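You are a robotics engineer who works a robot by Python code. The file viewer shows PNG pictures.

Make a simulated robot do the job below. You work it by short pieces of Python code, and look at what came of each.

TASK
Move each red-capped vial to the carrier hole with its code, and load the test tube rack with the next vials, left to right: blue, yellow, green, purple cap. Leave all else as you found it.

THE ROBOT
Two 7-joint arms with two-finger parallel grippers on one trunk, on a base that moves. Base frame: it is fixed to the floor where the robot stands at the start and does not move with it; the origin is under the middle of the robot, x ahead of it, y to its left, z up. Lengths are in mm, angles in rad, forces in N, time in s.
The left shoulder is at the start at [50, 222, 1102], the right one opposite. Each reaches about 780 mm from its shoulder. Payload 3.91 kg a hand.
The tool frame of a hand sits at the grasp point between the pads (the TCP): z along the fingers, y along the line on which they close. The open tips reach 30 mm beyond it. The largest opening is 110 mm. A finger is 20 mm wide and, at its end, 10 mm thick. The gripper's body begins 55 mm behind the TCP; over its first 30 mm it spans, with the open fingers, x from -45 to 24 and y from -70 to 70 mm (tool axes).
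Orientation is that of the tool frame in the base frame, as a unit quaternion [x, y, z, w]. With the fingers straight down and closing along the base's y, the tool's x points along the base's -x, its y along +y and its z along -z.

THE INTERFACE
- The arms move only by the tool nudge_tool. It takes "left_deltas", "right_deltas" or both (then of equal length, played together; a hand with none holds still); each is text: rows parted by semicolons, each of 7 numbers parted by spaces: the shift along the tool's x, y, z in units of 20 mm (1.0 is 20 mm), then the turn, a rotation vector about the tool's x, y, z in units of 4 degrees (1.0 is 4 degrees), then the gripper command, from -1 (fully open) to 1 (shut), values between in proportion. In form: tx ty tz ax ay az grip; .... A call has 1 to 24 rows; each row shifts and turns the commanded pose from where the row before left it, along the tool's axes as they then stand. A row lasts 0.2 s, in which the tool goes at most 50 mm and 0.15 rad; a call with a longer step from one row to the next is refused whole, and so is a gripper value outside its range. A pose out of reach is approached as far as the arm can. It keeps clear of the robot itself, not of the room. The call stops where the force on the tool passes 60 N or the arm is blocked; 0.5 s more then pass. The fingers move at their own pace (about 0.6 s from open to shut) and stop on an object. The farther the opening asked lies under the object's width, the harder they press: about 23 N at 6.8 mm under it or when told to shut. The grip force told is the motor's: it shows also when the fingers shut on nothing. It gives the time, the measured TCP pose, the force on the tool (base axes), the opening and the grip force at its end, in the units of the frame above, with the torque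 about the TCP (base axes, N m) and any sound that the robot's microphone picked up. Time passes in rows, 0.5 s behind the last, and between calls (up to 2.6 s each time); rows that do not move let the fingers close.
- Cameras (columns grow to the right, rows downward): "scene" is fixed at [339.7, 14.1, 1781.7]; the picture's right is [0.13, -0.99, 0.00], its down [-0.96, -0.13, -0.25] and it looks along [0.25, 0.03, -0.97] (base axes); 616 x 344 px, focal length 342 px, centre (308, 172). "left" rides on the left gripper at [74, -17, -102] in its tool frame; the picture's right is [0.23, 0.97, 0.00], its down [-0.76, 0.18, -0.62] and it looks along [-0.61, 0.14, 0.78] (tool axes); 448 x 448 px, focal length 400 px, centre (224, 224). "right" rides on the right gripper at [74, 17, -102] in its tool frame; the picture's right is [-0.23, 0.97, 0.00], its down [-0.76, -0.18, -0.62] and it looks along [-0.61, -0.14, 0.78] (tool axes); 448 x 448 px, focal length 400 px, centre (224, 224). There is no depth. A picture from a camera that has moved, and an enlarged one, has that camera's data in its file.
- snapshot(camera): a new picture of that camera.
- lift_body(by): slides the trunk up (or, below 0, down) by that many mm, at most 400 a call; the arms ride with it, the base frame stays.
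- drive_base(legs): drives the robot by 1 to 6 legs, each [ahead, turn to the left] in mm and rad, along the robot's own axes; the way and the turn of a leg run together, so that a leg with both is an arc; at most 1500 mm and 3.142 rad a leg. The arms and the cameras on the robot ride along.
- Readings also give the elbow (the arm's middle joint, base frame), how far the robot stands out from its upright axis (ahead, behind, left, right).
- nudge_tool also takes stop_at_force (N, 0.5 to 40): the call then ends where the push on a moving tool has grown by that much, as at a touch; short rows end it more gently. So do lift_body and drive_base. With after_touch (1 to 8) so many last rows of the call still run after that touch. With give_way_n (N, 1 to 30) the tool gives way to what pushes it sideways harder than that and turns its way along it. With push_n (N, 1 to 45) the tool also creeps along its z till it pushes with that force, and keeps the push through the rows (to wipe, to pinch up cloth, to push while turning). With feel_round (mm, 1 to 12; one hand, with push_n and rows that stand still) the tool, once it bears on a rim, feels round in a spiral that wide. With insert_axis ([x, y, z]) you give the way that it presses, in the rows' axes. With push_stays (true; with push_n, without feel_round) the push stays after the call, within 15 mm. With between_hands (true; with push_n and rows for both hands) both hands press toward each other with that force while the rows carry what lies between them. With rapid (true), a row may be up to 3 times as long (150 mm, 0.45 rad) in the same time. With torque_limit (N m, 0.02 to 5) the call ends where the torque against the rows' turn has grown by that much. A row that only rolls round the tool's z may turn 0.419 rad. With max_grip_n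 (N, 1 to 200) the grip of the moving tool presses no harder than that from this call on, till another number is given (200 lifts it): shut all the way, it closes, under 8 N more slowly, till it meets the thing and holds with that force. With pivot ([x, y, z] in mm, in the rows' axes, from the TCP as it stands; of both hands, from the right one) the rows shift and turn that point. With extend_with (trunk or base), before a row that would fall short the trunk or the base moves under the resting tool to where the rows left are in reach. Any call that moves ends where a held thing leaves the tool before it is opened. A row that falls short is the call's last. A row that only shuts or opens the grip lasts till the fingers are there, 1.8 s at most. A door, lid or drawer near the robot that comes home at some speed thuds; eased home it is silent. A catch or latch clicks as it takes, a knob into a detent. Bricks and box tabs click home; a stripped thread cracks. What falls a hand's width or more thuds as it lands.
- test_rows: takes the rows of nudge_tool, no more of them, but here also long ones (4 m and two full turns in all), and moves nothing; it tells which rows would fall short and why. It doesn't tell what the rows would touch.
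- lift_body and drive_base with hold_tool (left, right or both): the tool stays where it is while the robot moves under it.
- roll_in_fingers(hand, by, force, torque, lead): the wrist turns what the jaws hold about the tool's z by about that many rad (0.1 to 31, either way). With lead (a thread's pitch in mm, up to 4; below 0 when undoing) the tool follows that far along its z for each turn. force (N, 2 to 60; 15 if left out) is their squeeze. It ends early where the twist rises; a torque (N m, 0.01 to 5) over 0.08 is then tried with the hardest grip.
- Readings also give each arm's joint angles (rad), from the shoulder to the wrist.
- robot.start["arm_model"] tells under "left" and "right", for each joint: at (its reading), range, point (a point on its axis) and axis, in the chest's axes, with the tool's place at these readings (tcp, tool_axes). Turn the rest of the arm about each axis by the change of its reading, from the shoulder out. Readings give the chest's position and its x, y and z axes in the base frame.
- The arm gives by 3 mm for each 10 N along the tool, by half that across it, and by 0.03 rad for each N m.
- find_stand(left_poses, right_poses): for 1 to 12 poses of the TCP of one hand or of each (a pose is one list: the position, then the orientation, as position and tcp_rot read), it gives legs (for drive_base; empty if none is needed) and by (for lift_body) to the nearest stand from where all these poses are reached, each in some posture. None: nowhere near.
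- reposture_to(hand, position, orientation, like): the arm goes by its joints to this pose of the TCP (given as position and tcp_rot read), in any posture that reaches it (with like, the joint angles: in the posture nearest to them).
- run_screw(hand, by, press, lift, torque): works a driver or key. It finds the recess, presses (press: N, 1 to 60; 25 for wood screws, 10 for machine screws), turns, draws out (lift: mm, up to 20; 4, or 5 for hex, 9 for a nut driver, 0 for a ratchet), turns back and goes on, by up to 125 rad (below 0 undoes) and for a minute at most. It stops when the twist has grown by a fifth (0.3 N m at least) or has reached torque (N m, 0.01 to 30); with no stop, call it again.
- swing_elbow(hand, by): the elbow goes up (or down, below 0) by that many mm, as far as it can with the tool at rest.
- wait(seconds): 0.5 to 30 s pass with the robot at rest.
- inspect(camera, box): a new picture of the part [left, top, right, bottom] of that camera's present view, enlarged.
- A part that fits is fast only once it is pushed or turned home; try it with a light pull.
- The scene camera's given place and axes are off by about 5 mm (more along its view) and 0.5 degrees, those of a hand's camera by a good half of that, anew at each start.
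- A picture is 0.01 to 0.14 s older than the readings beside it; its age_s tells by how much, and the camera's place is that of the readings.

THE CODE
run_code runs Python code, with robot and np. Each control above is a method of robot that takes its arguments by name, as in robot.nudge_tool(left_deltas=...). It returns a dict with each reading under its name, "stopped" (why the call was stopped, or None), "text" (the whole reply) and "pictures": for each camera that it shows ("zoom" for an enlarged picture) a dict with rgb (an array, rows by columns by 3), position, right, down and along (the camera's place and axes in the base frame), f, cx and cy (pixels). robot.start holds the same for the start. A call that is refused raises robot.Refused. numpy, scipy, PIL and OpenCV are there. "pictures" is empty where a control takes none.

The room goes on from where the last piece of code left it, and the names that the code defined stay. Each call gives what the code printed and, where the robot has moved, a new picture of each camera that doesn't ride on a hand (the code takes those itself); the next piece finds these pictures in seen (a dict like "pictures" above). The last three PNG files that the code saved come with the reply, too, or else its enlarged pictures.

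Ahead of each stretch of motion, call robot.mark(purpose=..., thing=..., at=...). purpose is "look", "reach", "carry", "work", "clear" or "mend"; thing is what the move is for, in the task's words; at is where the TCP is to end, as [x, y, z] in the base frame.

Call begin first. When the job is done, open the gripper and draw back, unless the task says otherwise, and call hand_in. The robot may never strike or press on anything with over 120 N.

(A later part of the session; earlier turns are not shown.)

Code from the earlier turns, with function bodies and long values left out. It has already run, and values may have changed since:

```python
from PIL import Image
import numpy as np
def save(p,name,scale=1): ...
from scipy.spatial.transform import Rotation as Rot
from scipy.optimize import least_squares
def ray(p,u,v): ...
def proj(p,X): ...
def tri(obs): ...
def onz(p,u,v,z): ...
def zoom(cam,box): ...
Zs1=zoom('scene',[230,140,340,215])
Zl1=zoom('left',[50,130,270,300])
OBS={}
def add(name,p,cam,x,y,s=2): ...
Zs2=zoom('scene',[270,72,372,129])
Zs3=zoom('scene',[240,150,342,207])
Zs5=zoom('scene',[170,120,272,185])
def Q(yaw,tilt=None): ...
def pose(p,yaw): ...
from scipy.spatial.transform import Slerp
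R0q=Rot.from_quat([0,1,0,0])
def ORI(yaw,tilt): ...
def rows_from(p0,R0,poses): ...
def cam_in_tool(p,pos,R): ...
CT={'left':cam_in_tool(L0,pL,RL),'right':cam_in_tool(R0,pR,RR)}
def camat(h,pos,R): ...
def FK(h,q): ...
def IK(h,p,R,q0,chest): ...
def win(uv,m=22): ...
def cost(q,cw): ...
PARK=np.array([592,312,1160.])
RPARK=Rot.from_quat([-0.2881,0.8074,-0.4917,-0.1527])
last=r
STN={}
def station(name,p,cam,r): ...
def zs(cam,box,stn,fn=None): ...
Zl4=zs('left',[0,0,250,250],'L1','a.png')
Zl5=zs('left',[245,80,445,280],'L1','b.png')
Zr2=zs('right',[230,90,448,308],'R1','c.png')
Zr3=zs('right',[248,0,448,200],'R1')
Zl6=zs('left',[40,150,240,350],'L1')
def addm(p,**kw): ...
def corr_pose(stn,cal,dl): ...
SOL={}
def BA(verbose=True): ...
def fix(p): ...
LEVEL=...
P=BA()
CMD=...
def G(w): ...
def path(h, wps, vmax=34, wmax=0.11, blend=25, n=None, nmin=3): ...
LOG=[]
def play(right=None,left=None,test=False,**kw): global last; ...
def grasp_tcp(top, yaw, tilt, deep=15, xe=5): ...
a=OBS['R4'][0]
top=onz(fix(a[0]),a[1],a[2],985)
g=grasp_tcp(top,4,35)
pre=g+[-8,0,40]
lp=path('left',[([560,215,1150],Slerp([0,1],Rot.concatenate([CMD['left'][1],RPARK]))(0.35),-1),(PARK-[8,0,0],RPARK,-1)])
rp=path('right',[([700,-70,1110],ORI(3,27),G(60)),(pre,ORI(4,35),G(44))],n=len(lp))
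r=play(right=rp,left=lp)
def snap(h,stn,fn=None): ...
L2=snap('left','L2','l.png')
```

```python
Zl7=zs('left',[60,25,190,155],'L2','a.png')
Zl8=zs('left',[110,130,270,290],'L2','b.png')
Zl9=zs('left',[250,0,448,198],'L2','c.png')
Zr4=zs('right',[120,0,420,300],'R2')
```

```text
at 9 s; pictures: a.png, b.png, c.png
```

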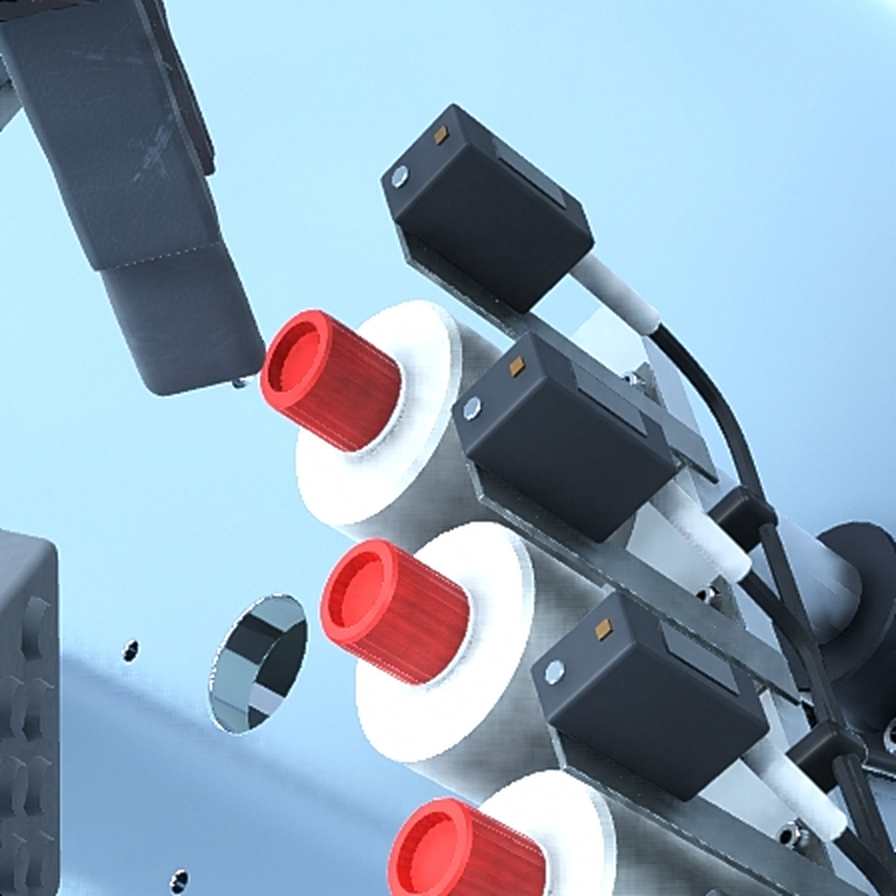

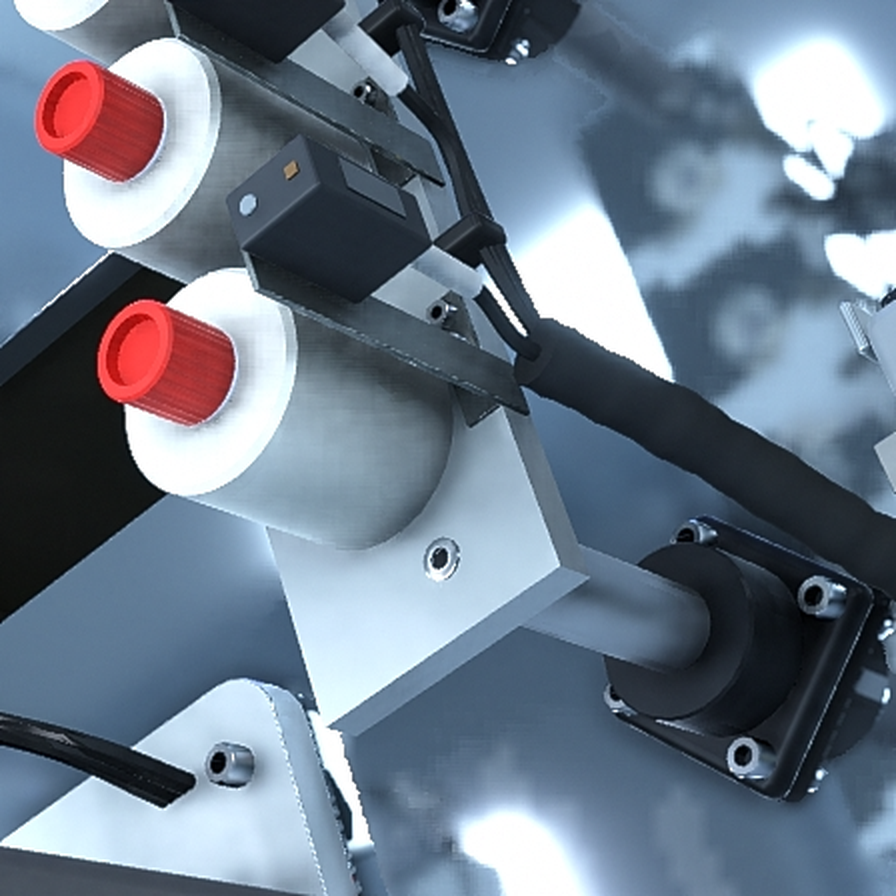

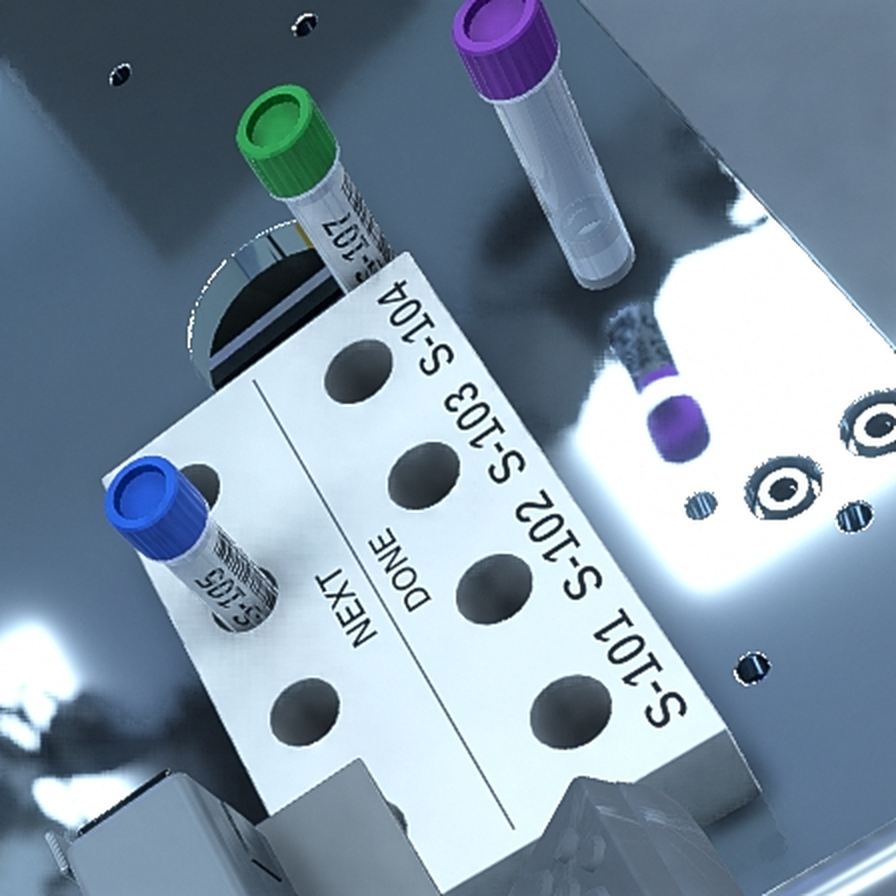

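```python
save(Zr4,'a.png',2)
```

```text
at 9 s; pictures: a.png
```

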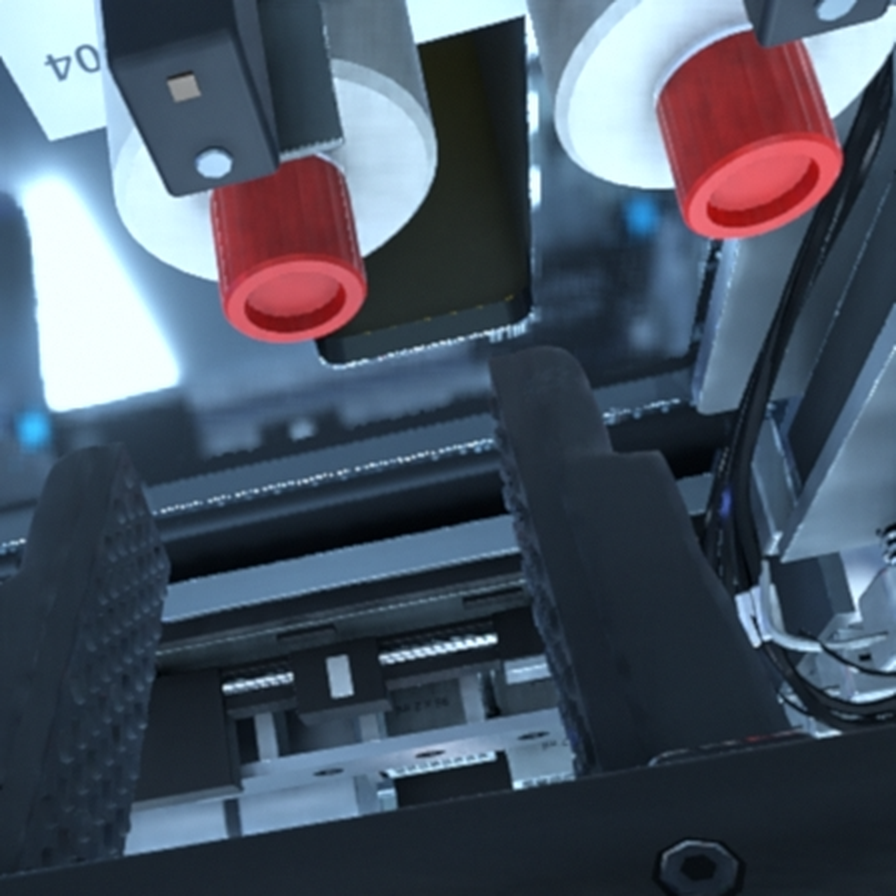

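```python
addm(Zl7,R4=(296,360.5),R3=(359,591),R2=(429,854),led4=(400,176),or4=(441.5,135),led3=(473,408),or3=(517,366),led2=(555,671),or2=(603,629),b2=(787,834),b3=(707,594))
addm(Zl8,R2=(69.5,107),R1=(133.5,351),led1=(247.5,205),or1=(291.5,170),pbL=(441,559),b1=(438,312),b2=(360,90),fl2=(743,756))
addm(Zl9,D1=(571,711.5),D2=(494,589),D3=(423.5,475.5),D4=(358,371.5),N2=(305,712),blue=(141,491),green=(275.5,121),purple=(498,14),t1=(752,668),t2=(701,506),t3=(854,516),t4=(785,489),cFR=(409,251),cFL=(723,729),lnR=(254,380),lnL=(514,829),plate=(360,758))
addm(Zr4,R4=(294.5,299),R3=(763,186),led4=(214,163),or4=(183,87),pBR=(50,140))
P=BA()
for n in P: print(n,P[n])
print(SOL['dl'])
def tool_from_cam(stn):
    # tool pose implied by the fitted station
    s=STN[stn];p=s['p'];dl=SOL['dl'].get(stn,np.zeros(6));h=s['cam']
    A=np.array([p['right'],p['down'],p['along']]).T
    R=Rot.from_rotvec(dl[3:])*Rot.from_matrix(A@CT[h][1])
    return p['position']+dl[:3]-R.apply([74,17 if h=='right' else -17,-102]),R
tp,tR=tool_from_cam('R2');print(tp,CMD['right'][0],np.degrees((tR*CMD['right'][1].inv()).as_rotvec()))
for c in ([10,-22.5,30],[10,22.5,30],[-10,-22.5,30]): print(c,2*proj(fix(Zr4),tp+tR.apply(c)))
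for c in ([10,22.5,30],[-10,22.5,30],[10,32,30],[-10,32,30],[10,-22.5,30]): print(c,2*proj(fix(Zl7),tp+tR.apply(c)))
```

```text
rms 0.58 bad [('L1', 'green', [-2.6, -1.5])]
scene [-1.66  0.01  8.71] [ 0.45  0.34 -0.11]
left [-0.86  0.2   4.41] [ 0.13  0.06 -0.21]
right [-0.8   2.58 -3.82] [-0.11 -0.07  0.4 ]
D1 [555.66 160.29 845.  ]
D2 [557.28 120.24 844.9 ]
D3 [558.86  80.27 844.95]
D4 [560.44  40.3  844.94]
N1 [609.68 162.45 844.98]
N2 [611.19 122.39 844.98]
N4 [614.24  42.4  844.94]
blue [612.74  82.33 906.33]
yellow [606.03 230.12 901.31]
green [546.4    5.96 901.23]
purple [494.42  22.03 901.41]
t1 [516.41 151.77 800.39]
t2 [506.59 104.23 800.27]
t3 [479.76 129.12 800.34]
t4 [488.93 111.95 799.78]
cFL [529.53 182.84 844.9 ]
cBL [627.89 187.13 844.97]
cBR [634.46  19.64 845.  ]
cFR [535.47  16.31 845.02]
hole [574.31 -32.92 800.53]
rodend [516.03 270.86 967.02]
blkc [546.19 253.86 971.57]
armc [553.42 356.67 968.36]
sc1 [553.5  354.14 961.26]
sc2 [553.56 354.09 949.22]
bolt1 [540.58 336.71 816.62]
bolt2 [567.95 305.71 816.63]
R1 [771.36 128.35 986.57]
R2 [775.59  65.79 986.54]
R3 [779.79   3.36 986.58]
R4 [784.49 -59.25 986.42]
fl1 [759.21 128.87 815.7 ]
fl2 [762.33 186.73 815.58]
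lnL [579.02 180.18 845.05]
lnR [585.29  22.29 845.08]
plate [582.77 213.74 974.27]
sled [599.63 253.95 994.07]
pbL [760.76 161.76 920.21]
b1 [743.34 112.52 924.43]
b2 [747.24  49.82 924.65]
led4 [744.4  -63.58 995.62]
or4 [733.74 -64.39 995.36]
led3 [739.93  -0.87 995.62]
or3 [729.33  -1.67 995.43]
pbR [778.13 -88.78 920.25]
fr2 [779.   -59.9  815.59]
fr3 [ 776.47 -118.05  815.64]
b3 [751.42 -12.83 924.16]
pFR [ 753.09 -105.24  921.23]
pBR [ 818.8  -100.79  920.1 ]
led1 [731.4  124.16 995.62]
led2 [735.6   61.52 995.67]
or1 [720.52 123.51 995.43]
or2 [724.99  60.77 995.44]
{'S': array([ 0.,  0., -0., -0., -0.,  0.]), 'L0': array([ 0.16, -0.37, -0.54,  0.  ,  0.  ,  0.  ]), 'R0': array([-0.86, -0.46,  0.84, -0.  ,  0.  , -0.  ]), 'L1': array([-0.81, -0.03, -0.18,  0.  ,  0.  , -0.  ]), 'R1': array([-0.36,  0.47, -0.23,  0.  ,  0.  , -0.  ]), 'L2': array([ 1. ,  0.5, -0.9, -0. ,  0. ,  0. ]), 'R2': array([ 0.78, -0.39,  1.5 , -0.  , -0.  ,  0.  ])}
[ 764.6   -60.39 1038.34] [ 763.    -59.14 1040.31] [0.28 0.01 0.02]
[10, -22.5, 30] [131.62 437.26]
[10, 22.5, 30] [484.34 358.39]
[-10, -22.5, 30] [179.28 565.26]
[10, 22.5, 30] [259.08 337.12]
[-10, 22.5, 30] [143.95 364.46]
[10, 32, 30] [268.15 372.47]
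[-10, 32, 30] [151.96 400.28]
[10, -22.5, 30] [218.33 178.45]
at 9 s; pictures: none, as the robot has not moved
```

```python
def sync(stn):
    tp,tR=tool_from_cam(stn);print('sync',tp-CMD['right'][0],np.degrees((tR*CMD['right'][1].inv()).as_rotvec()))
    CMD['right'][0]=tp;CMD['right'][1]=tR
sync('R2')
TOP={n:P[n].copy() for n in ('R1','R2','R3','R4','blue','yellow','green','purple')}
g=grasp_tcp(TOP['R4'],4,35,deep=16);O=ORI(4,35)
robot.mark(purpose='reach',thing='red-capped vial in rack holder 4',at=g.tolist())
rp=path('right',[(g,O,G(30))],vmax=14)+[(g,O,1.0)]
r=play(right=rp)
snap('right','R3');Zr5=zs('right',[120,0,420,300],'R3','a.png');Zl10=zs('left',[60,25,190,155],'L2','b.png')
```

```text
sync [ 1.6  -1.25 -1.97] [0.28 0.01 0.02]
right cmd [ 771.41  -60.17 1000.73] meas-cmd [-2.11  0.77  0.07] fk-cmd [-3.19  0.47  0.21] rot [-0.26 -0.07 -0.12] F [0.1, 0.1, 0.2] gap 19.5 22.9 chest [147.4, -0.3, 1101.1]
t 10.8 stopped None ["right joints allow a turn about the tool's z of: [5.236, -0.873]"]
at 11 s; pictures: scene, a.png, b.png
```

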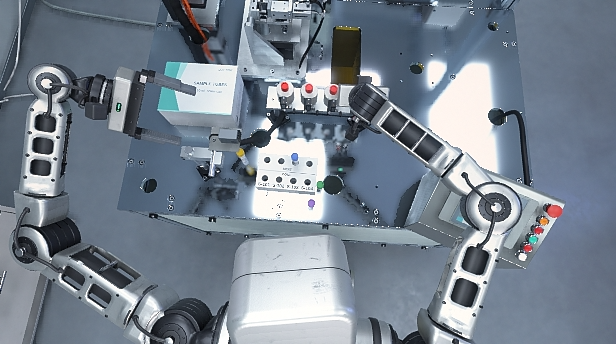

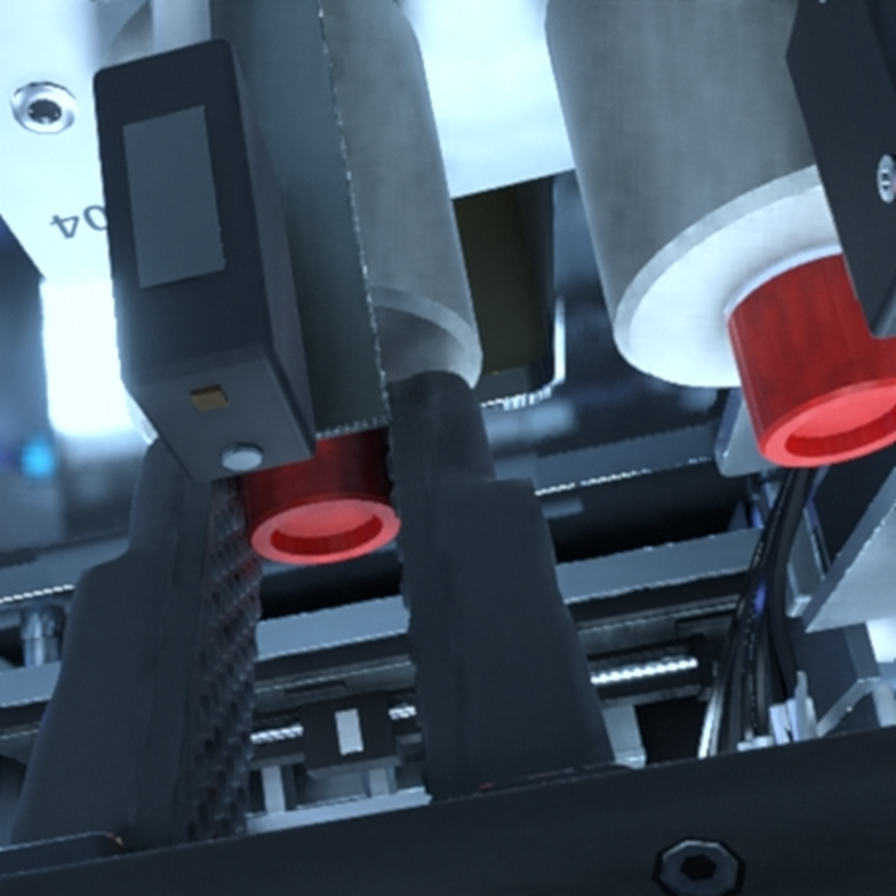

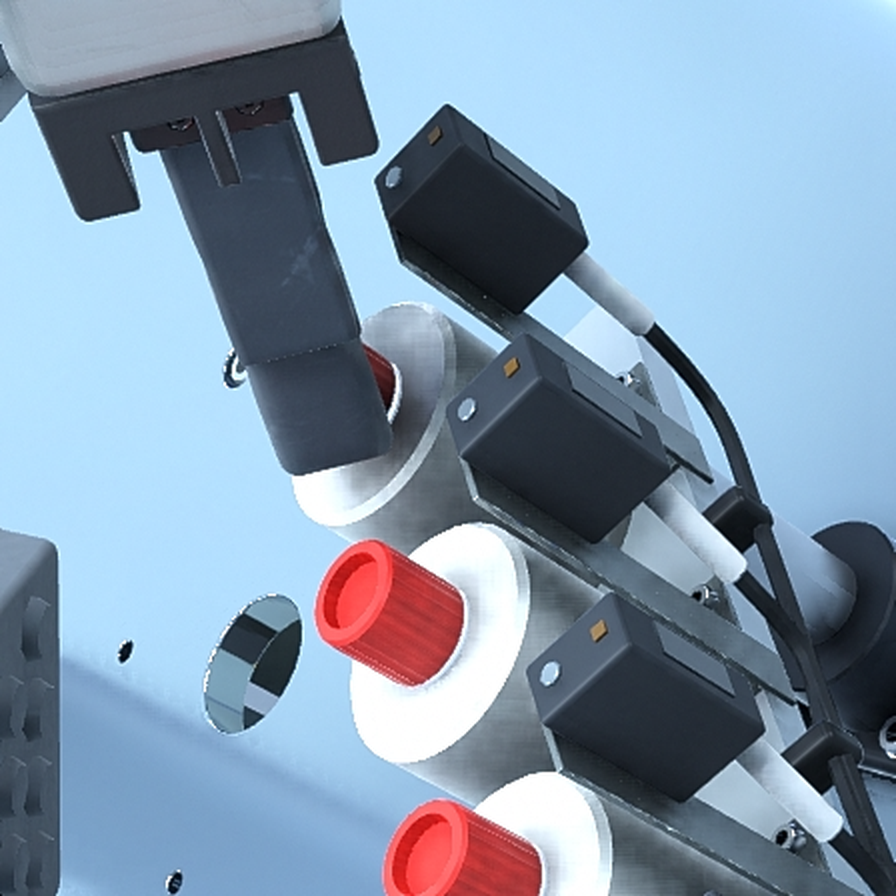

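```python
up=g+[0,0,122]
robot.mark(purpose='carry',thing='red-capped vial from rack holder 4',at=up.tolist())
r=play(right=[(g+[0,0,4],O,1.),(g+[0,0,9],O,1.)],stop_at_force=10)
if not r['stopped']:
    r=play(right=path('right',[(up,O,1.)],vmax=30))
snap('right','R4','r.png');snap('left','L3','l.png');Zl11=zs('left',[0,0,140,140],'L3','b.png')
```

```text
right cmd [ 771.41  -60.17 1009.73] meas-cmd [-2.31  0.47  1.97] fk-cmd [-3.28  0.38  0.3 ] rot [-0.23 -0.06 -0.23] F [-0.6, -0.3, 0.0] gap 19.5 23.0 chest [147.4, -0.3, 1101.1]
t 11.7 stopped None ["right joints allow a turn about the tool's z of: [5.236, -0.873]"]
right cmd [ 771.41  -60.17 1122.73] meas-cmd [0.09 0.77 1.27] fk-cmd [-1.63  1.06  0.82] rot [-0.26 -0.07 -0.12] F [-0.1, -0.2, 0.2] gap 19.5 23.7 chest [147.4, -0.3, 1101.1]
t 13.3 stopped None ["right joints allow a turn about the tool's z of: [5.236, -0.698]"]
at 13 s; pictures: scene, r.png, l.png, b.png
```

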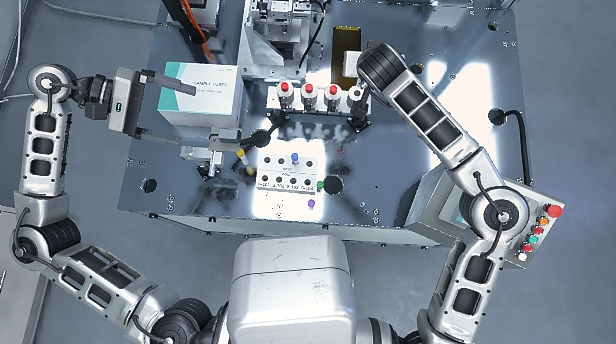

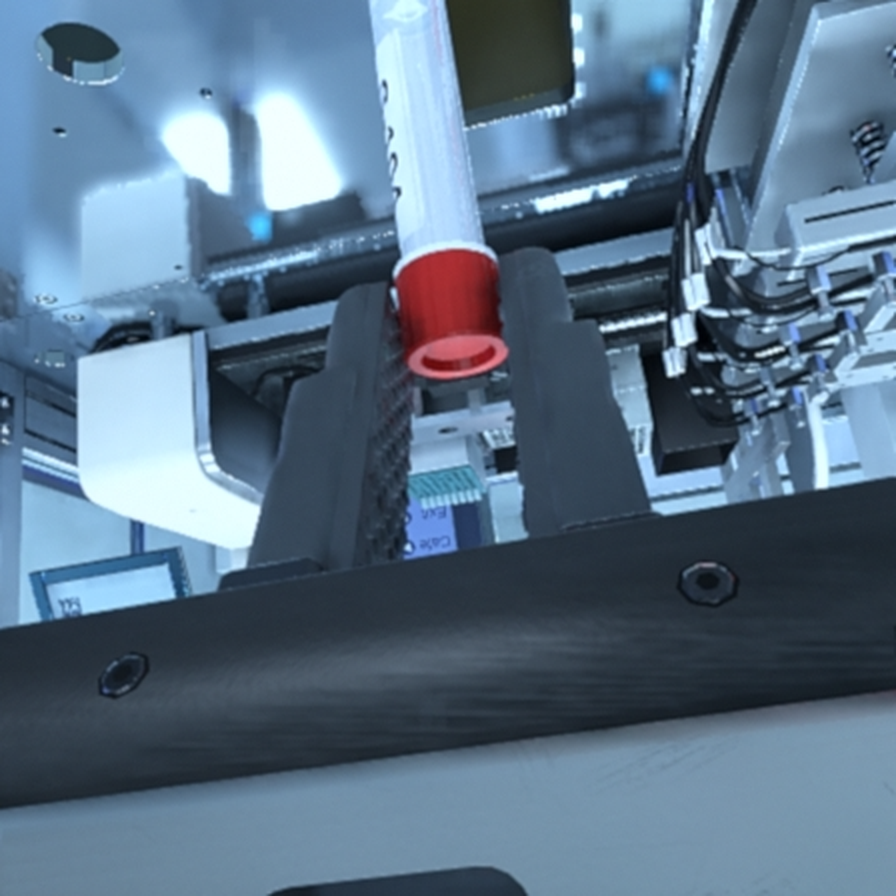

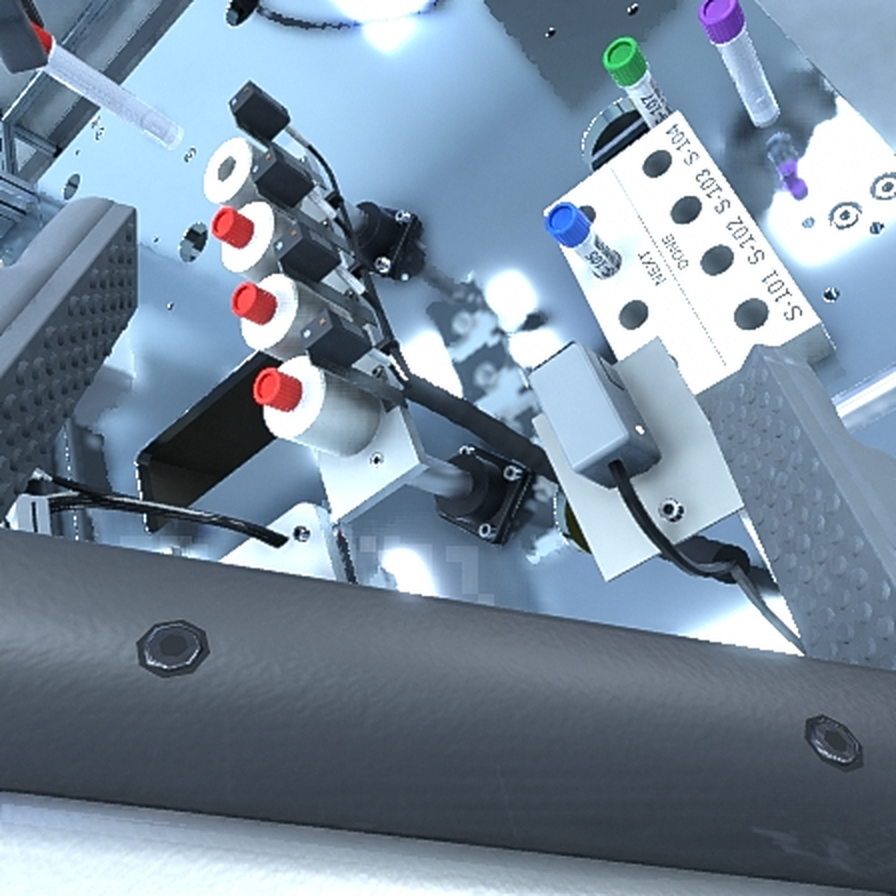

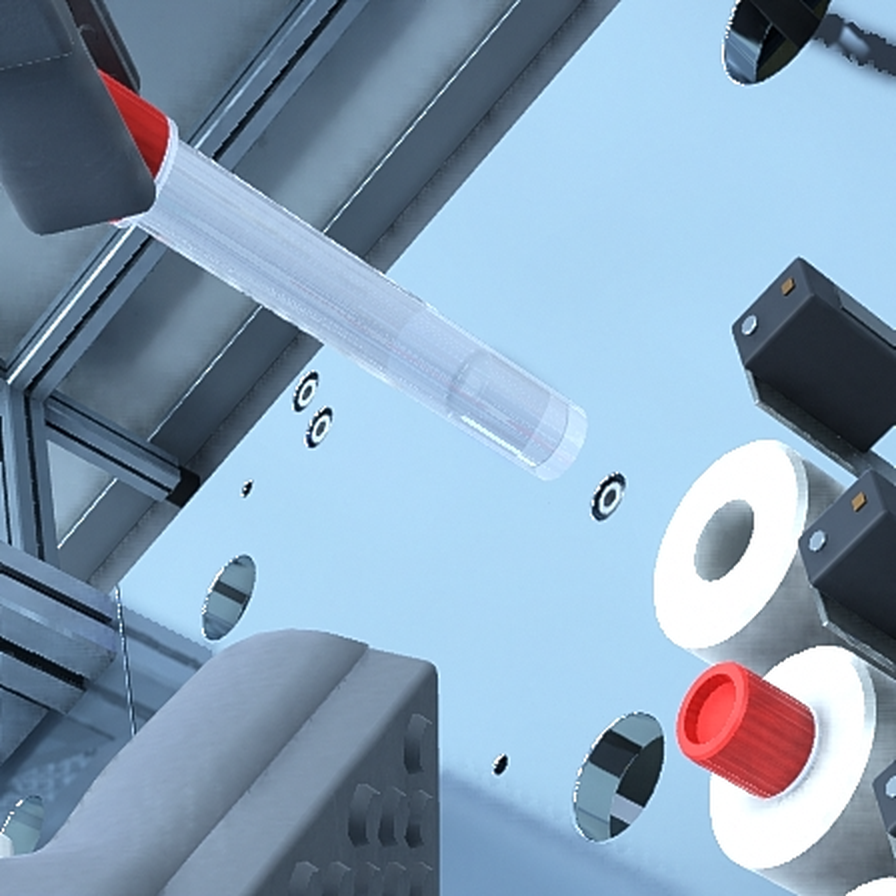

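```python
Zr6=zs('right',[165,30,245,110],'R4')
im=Image.fromarray(Zr6['rgb']).resize((896,896),Image.LANCZOS).rotate(90-8,Image.BICUBIC);im.save('a.png')
im.crop((0,400,896,620)).resize((896,880),Image.LANCZOS).save('b.png')
z=zoom('scene',[330,60,400,110]);save(z,'c.png',2)
```

```text
at 13 s; pictures: a.png, b.png, c.png
```

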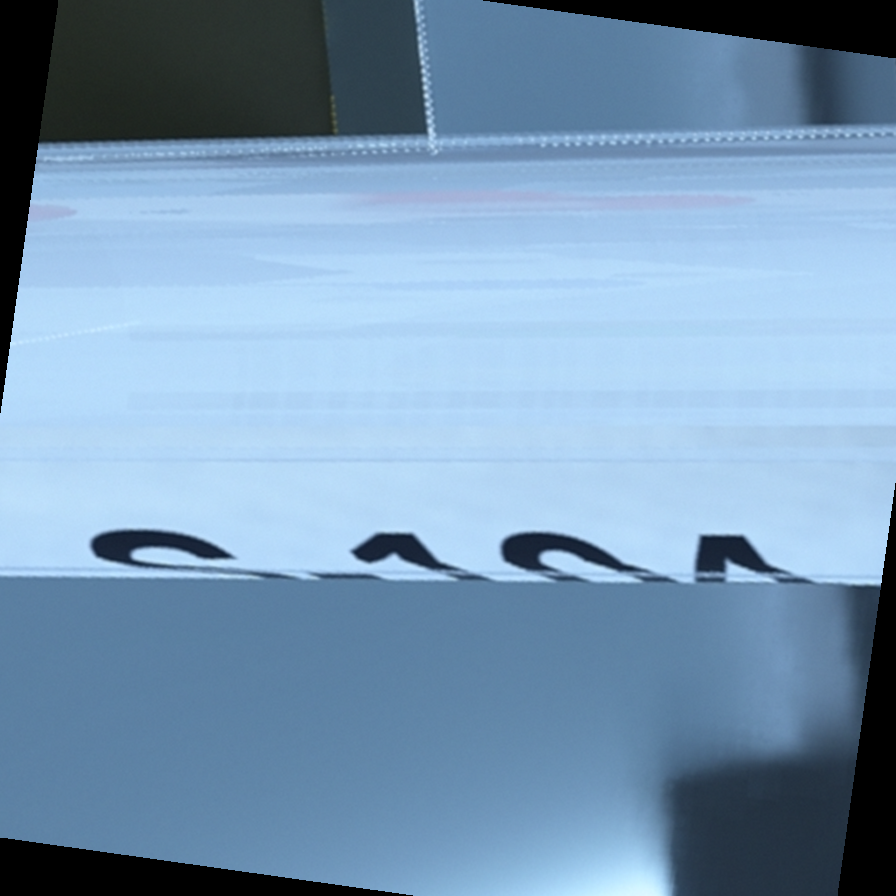

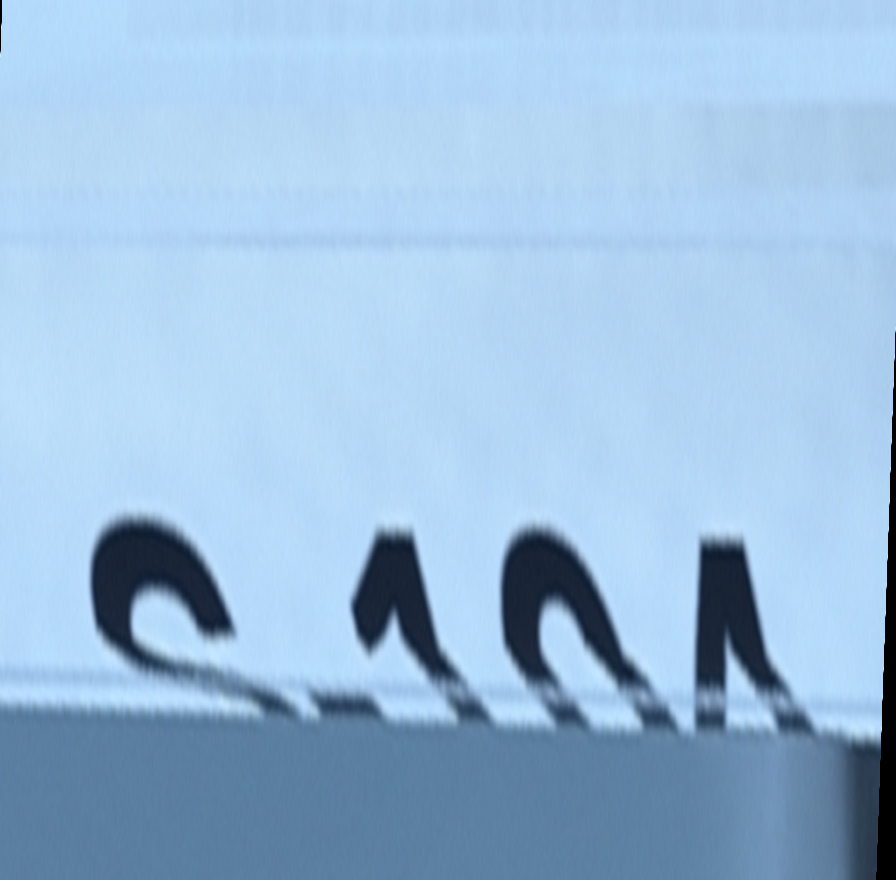

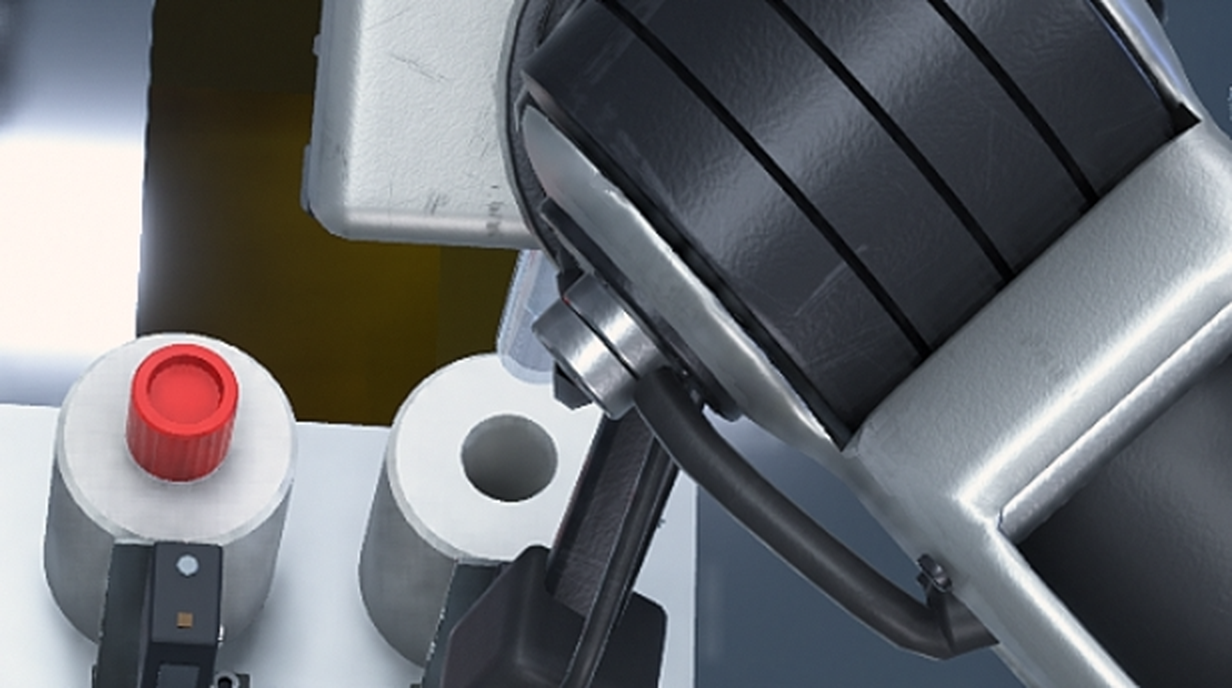

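```python
from scipy.ndimage import map_coordinates, gaussian_filter
from scipy.optimize import minimize
from PIL import ImageDraw
LREF=fix(L2)
def obs(p,rv=(0,0,0)):
    R=Rot.from_rotvec(rv);q=dict(p);q.update(position=LREF['position'],right=R.apply(LREF['right']),down=R.apply(LREF['down']),along=R.apply(LREF['along']));return q
def basis(a):
    a=np.array(a,float);a/=np.linalg.norm(a);e1=np.cross([0,1,0],a);e1/=np.linalg.norm(e1);return e1,np.cross(a,e1),a
def circ(c,r,a=(0,0,1),th=None):
    e1,e2,_=basis(a);th=np.linspace(0,2*np.pi,72,endpoint=False) if th is None else th
    return np.array(c)+r*(np.outer(np.cos(th),e1)+np.outer(np.sin(th),e2))
def smooth(p):
    if 'sm' not in p: p['sm']=gaussian_filter(p['rgb'].astype(float),(0.8,0.8,0))
    return p['sm']
def samp(p,uv):
    s=smooth(p);return np.stack([map_coordinates(s[...,k],[uv[...,1]-.5,uv[...,0]-.5],order=1,mode='nearest') for k in range(3)],-1)
def fit_hole(p,c,r,w=2.5,fixr=False,th=None):
    c=np.array(c,float)
    th=np.linspace(0,2*np.pi,90,endpoint=False) if th is None else th
    for it in range(2):
        rr=np.arange(r-w,r+w,0.05);d=np.stack([np.cos(th),np.sin(th),0*th],1)
        X=c+d[:,None]*rr[None,:,None];I=samp(p,proj(p,X)).mean(-1);g=np.gradient(I,axis=1);k=g.argmax(1)
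        E=X[np.arange(len(th)),k];ok=g.max(1)>0.35*np.percentile(g.max(1),85)
        s=least_squares(lambda x:np.linalg.norm(E[ok,:2]-x[:2],axis=1)-(r if fixr else x[2]),[c[0],c[1],r],loss='cauchy',f_scale=0.15)
        c[:2]=s.x[:2];r=r if fixr else s.x[2];w=1.0
    return c,round(float(r),2),int((np.abs(s.fun)<.25).sum())
def sil(p,A,B,ra,rb,n=30,t0=0,t1=1):
    A=np.array(A,float);B=np.array(B,float);a=(B-A)/np.linalg.norm(B-A);out=[]
    t=np.linspace(t0,t1,n)[:,None];C=A+(B-A)*t;r=ra+(rb-ra)*t
    v=p['position']-A;v=v-a*(v@a);D=np.linalg.norm(v);v/=D;w=np.cross(a,v)
    return [C+r*(v*r/D+s*w*np.sqrt(1-(r/D)**2)) for s in (-1,1)]
def overlay(p,curves,fn,s=2):
    im=Image.fromarray(p['rgb']);im=im.resize((im.width*s,im.height*s),Image.LANCZOS);d=ImageDraw.Draw(im)
    for X,col in curves:
        for u,v in np.atleast_2d(proj(p,X))*s: d.ellipse([u-1.3,v-1.3,u+.8,v+.8],fill=col)
    im.save(fn)
Zs6=z;Zs6['st']='S'
for n in ('D1','D2','D3','D4','N2'): print(n,P[n],fit_hole(obs(Zl9),P[n],9.3),fit_hole(fix(Zs3),P[n],9.3),fit_hole(fix(Zl4),P[n],9.3))
def reg(p,marks):
    # small rotation of the parked camera from marks {3d: pixel}
    s=least_squares(lambda x:np.r_[np.concatenate([proj(obs(p,x*1e-3),X)-np.array(uv) for X,uv in marks]),x*0.02],np.zeros(3))
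    print('reg',s.x,np.abs(s.fun[:-3]).max().round(2));return obs(p,s.x*1e-3)
q=reg(Zl11,[(P['led4'],(749/2,326/2)),(P['or4'],(788/2,287/2)),(P['led3'],(817/2,541/2)),(P['or3'],(858.5/2,501.5/2))])
X,e=tri([(q,724/2,540/2),(fix(Zs6),510/2,457/2)]);print(X,e)
print(fit_hole(q,X,8.8),fit_hole(fix(Zs6),X,8.8))
top=TOP['R4']+[0,0,122]
cv=[(c,'lime') for c in sil(q,top-[0,0,23],top-[0,0,102],7.9,7.7)]+[(circ(top-[0,0,102],7.7),'red'),(circ(top-[0,0,22],9.9),'blue')]
overlay(q,cv,'a.png')
```

```text
D1 [555.66 160.29 845.  ] (array([555.8 , 160.35, 845.  ]), 9.33, 84) (array([555.64, 160.27, 845.  ]), 9.39, 84) (array([555.85, 160.33, 845.  ]), 9.32, 81)
D2 [557.28 120.24 844.9 ] (array([557.4 , 120.28, 844.9 ]), 9.32, 82) (array([557.23, 120.25, 844.9 ]), 9.35, 86) (array([557.48, 120.28, 844.9 ]), 9.35, 82)
D3 [558.86  80.27 844.95] (array([558.99,  80.33, 844.95]), 9.34, 79) (array([558.83,  80.24, 844.95]), 9.36, 84) (array([559.06,  80.27, 844.95]), 9.35, 83)
D4 [560.44  40.3  844.94] (array([560.61,  40.39, 844.94]), 9.36, 71) (array([560.41,  40.27, 844.94]), 9.36, 87) (array([560.65,  40.26, 844.94]), 9.35, 83)
N2 [611.19 122.39 844.98] (array([611.35, 122.57, 844.98]), 9.34, 70) (array([611.11, 122.31, 844.98]), 9.35, 88) (array([611.36, 122.46, 844.98]), 9.3, 85)
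reg [ 0.73  1.29 -1.57] 0.24
[784.12 -59.37 968.84] [0.1, 0.1]
(array([783.99, -59.23, 968.84]), 8.93, 69) (array([783.99, -59.25, 968.84]), 9.07, 89)
at 13 s; pictures: a.png
```

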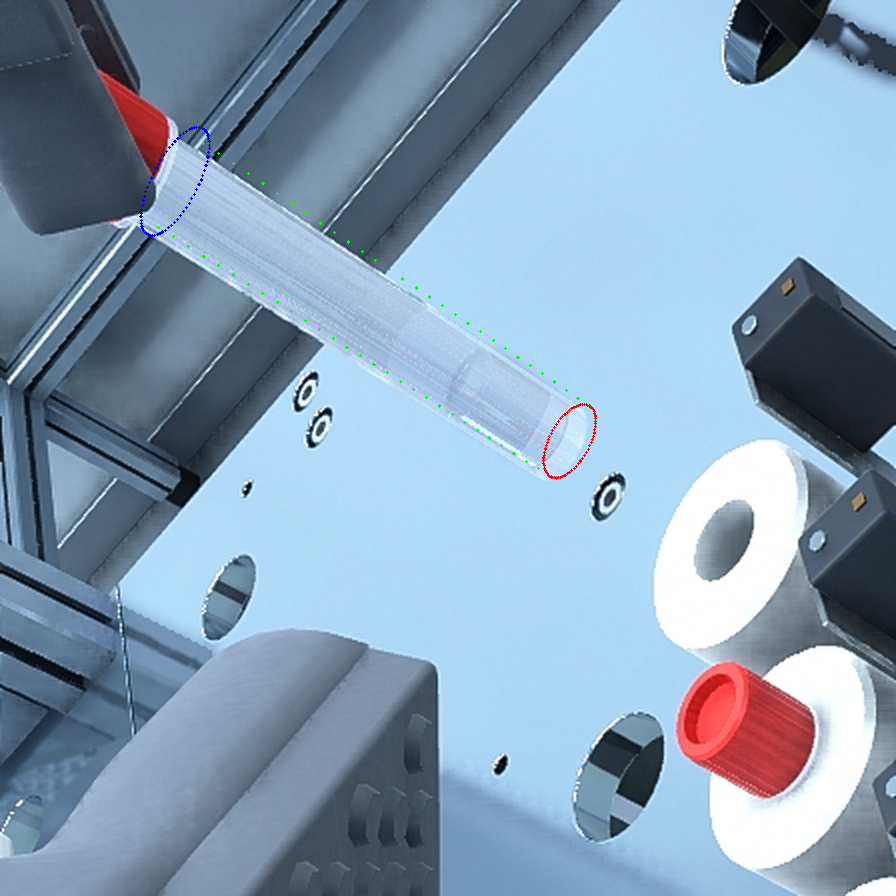

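```python
HOLE={n:np.array([P[n][0]+.1,P[n][1],845.]) for n in ('D1','D2','D3','D4','N1','N2','N4')}
HOLE['H4']=np.array([784.0,-59.25,968.8])
VL=101.
INH=dict(tip=O.inv().apply(TOP['R4']-[0,0,VL]-g),top=O.inv().apply(TOP['R4']-g))
def tcp_for_tip(tip,R): return np.array(tip,float)-R.apply(INH['tip'])
O2=ORI(35,35);tgt=tcp_for_tip(HOLE['D4']+[0,0,7],O2)
robot.mark(purpose='carry',thing='red-capped vial S-104 to its carrier hole',at=(tgt-[0,0,46]).tolist())
rp=path('right',[(tcp_for_tip([690,-18,1006],ORI(16,35)),ORI(16,35),1.),(tcp_for_tip([566,40,925],O2),O2,1.),(tgt,O2,1.)])
r=play(right=rp)
snap('right','R5','r.png');snap('left','L4');Zl12=zs('left',[250,0,400,150],'L4','b.png')
```

```text
right cmd [549.8   32.78 967.31] meas-cmd [-1.1   1.32 -0.41] fk-cmd [-1.97  0.34 -0.32] rot [-0.13  0.1  -0.27] F [0.1, -1.5, 0.5] gap 19.5 23.0 chest [147.4, -0.3, 1101.4]
t 16.1 stopped None ["right joints allow a turn about the tool's z of: [5.585, -2.618]"]
at 16 s; pictures: scene, r.png, b.png
```

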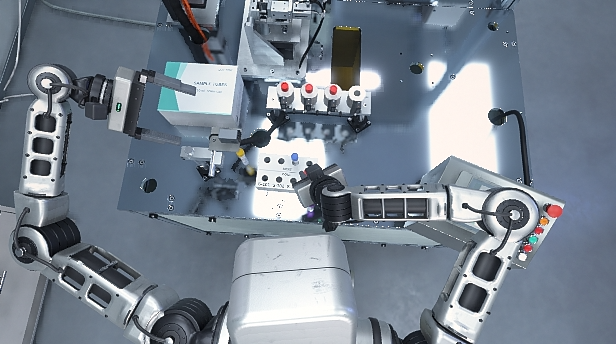

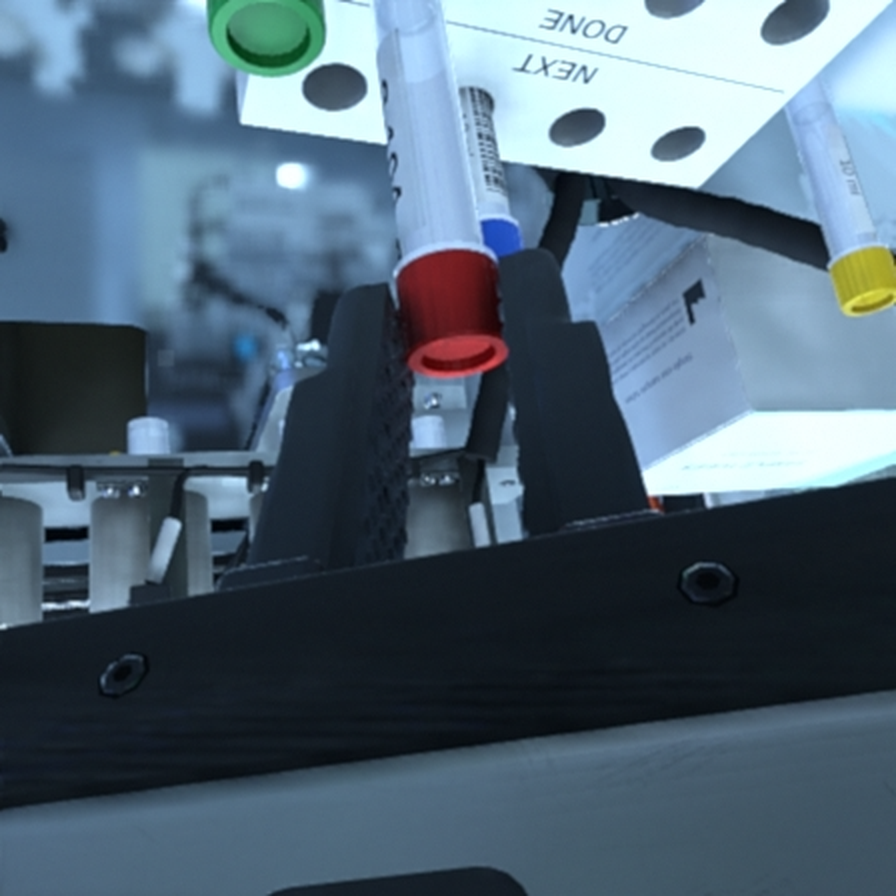

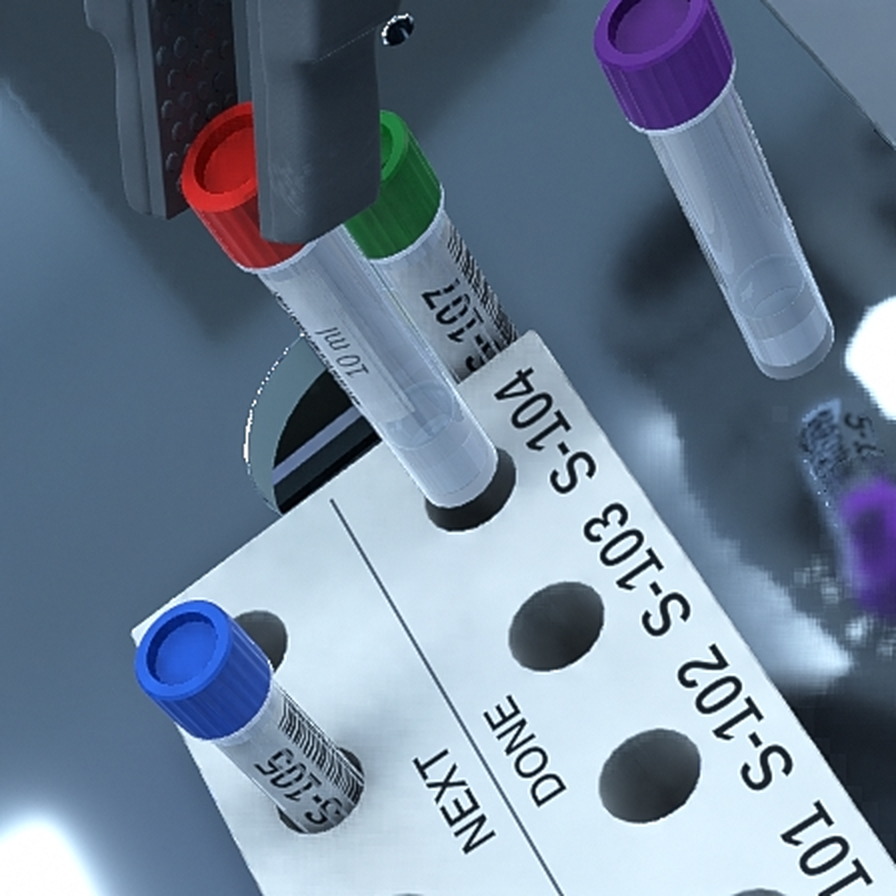

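```python
def hole_marks(p,names,r=None):
    m=[]
    for n in names:
        rr=r or (9.0 if n[0]=='H' else 9.35)
        uv=proj(p,circ(HOLE[n],rr))
        if uv.min()<0 or uv.max()>448: continue
        c,r_,k=fit_hole(p,HOLE[n],rr,w=4)
        if k>45 and abs(r_-rr)<.45: m.append((HOLE[n],proj(p,c)))
        print(n,(c-HOLE[n])[:2],r_,k,end=' | ')
    print();return m
def own(p,x=np.zeros(6),cmd=None):
    # right camera from the commanded tool pose, plus a correction about the TCP
    cmd=cmd or STN[p['st']]['cmd'];R=Rot.from_rotvec(x[3:]*1e-3)*cmd[1];A=R.apply(CT['right'][1]).T
    U,_,Vt=np.linalg.svd(A);A=U@Vt;c=SOL['cal']['right']
    o=cmd[0]+x[:3]+R.apply([74,17,-102])+A@c[:3];A=A@Rot.from_rotvec(c[3:]).as_matrix()
    q=dict(p);q.update(position=o,right=A[:,0],down=A[:,1],along=A[:,2]);return q
def reg_own(p,marks):
    s=least_squares(lambda x:np.r_[np.concatenate([proj(own(p,x),X)-np.array(uv) for X,uv in marks])/0.5,x/[1.5,1.5,1,3,3,3]],np.zeros(6))
    print('own',s.x,np.abs(s.fun[:-6]).max().round(2));return s.x
def edge_off(p,A,B,ra,rb,t0,t1,w=3.0):
    # side offsets (mm) of the two silhouette edges from the predicted ones
    a,b=sil(p,A,B,ra,rb,n=40,t0=t0,t1=t1);wv=(b[0]-a[0]);wv/=np.linalg.norm(wv);ds=np.arange(-w,w,.05);out=[]
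    for E in (a,b):
        uv=proj(p,E[:,None]+wv*ds[None,:,None]);ok=(uv.min((1,2))>1)&(uv.max((1,2))<447)
        if ok.sum()<5: return None
        out.append(np.median(np.linalg.norm(np.gradient(samp(p,uv[ok]),axis=1),axis=-1),0))
    sc=np.sqrt(out[0][:,None]*out[1][None,:])*np.exp(-((ds[None,:]-ds[:,None])/.7)**2)
    i,j=np.unravel_index(sc.argmax(),sc.shape);return round((ds[i]+ds[j])/2,2),round(ds[j]-ds[i],2),wv
Zr7=zs('right',[120,0,420,300],'R5')
x=reg_own(Zr7,hole_marks(own(Zr7),['N1','N2','N4','D1','D2']));qr=own(Zr7,x)
ql=reg(Zl12,hole_marks(obs(Zl12),['D2','D3']))
tip=HOLE['D4']+[0,0,7];neck=tip+[0,0,82]
for q,fn in ((qr,'a.png'),(ql,'b.png')):
    for t in ((.05,.3),(.35,.6),(.6,.8),(.8,.98)): print(t,edge_off(q,neck,tip,8.0,7.7,*t))
    overlay(q,[(c,'lime') for c in sil(q,neck,tip,8.0,7.7)]+[(circ(tip,7.7),'red'),(circ(tip+[0,0,101],9.8),'yellow'),(circ(HOLE['D4'],9.35),'cyan')],fn)
```

```text
N1 [0.69 0.52] 9.19 68 | N2 [0.83 0.47] 9.21 78 | N4 [0.99 0.51] 9.27 86 | 
own [-0.67 -0.42 -0.19  0.62  0.47 -0.74] 0.26
D2 [ 0.24 -0.46] 9.38 88 | D3 [ 0.33 -0.58] 9.4 84 | 
reg [ 0.96 -0.62 -1.95] 0.07
(0.05, 0.3) (np.float64(-0.25), np.float64(0.0), array([-0.47,  0.88,  0.  ]))
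(0.35, 0.6) (np.float64(-0.1), np.float64(0.1), array([-0.47,  0.88,  0.  ]))
(0.6, 0.8) (np.float64(-0.3), np.float64(0.0), array([-0.47,  0.88,  0.  ]))
(0.8, 0.98) None
(0.05, 0.3) (np.float64(0.42), np.float64(0.05), array([1.  , 0.07, 0.  ]))
(0.35, 0.6) (np.float64(-0.15), np.float64(-0.1), array([1.  , 0.07, 0.  ]))
(0.6, 0.8) (np.float64(0.35), np.float64(-0.1), array([1.  , 0.07, 0.  ]))
(0.8, 0.98) (np.float64(-0.2), np.float64(0.1), array([1.  , 0.07, 0.  ]))
at 16 s; pictures: a.png, b.png
```

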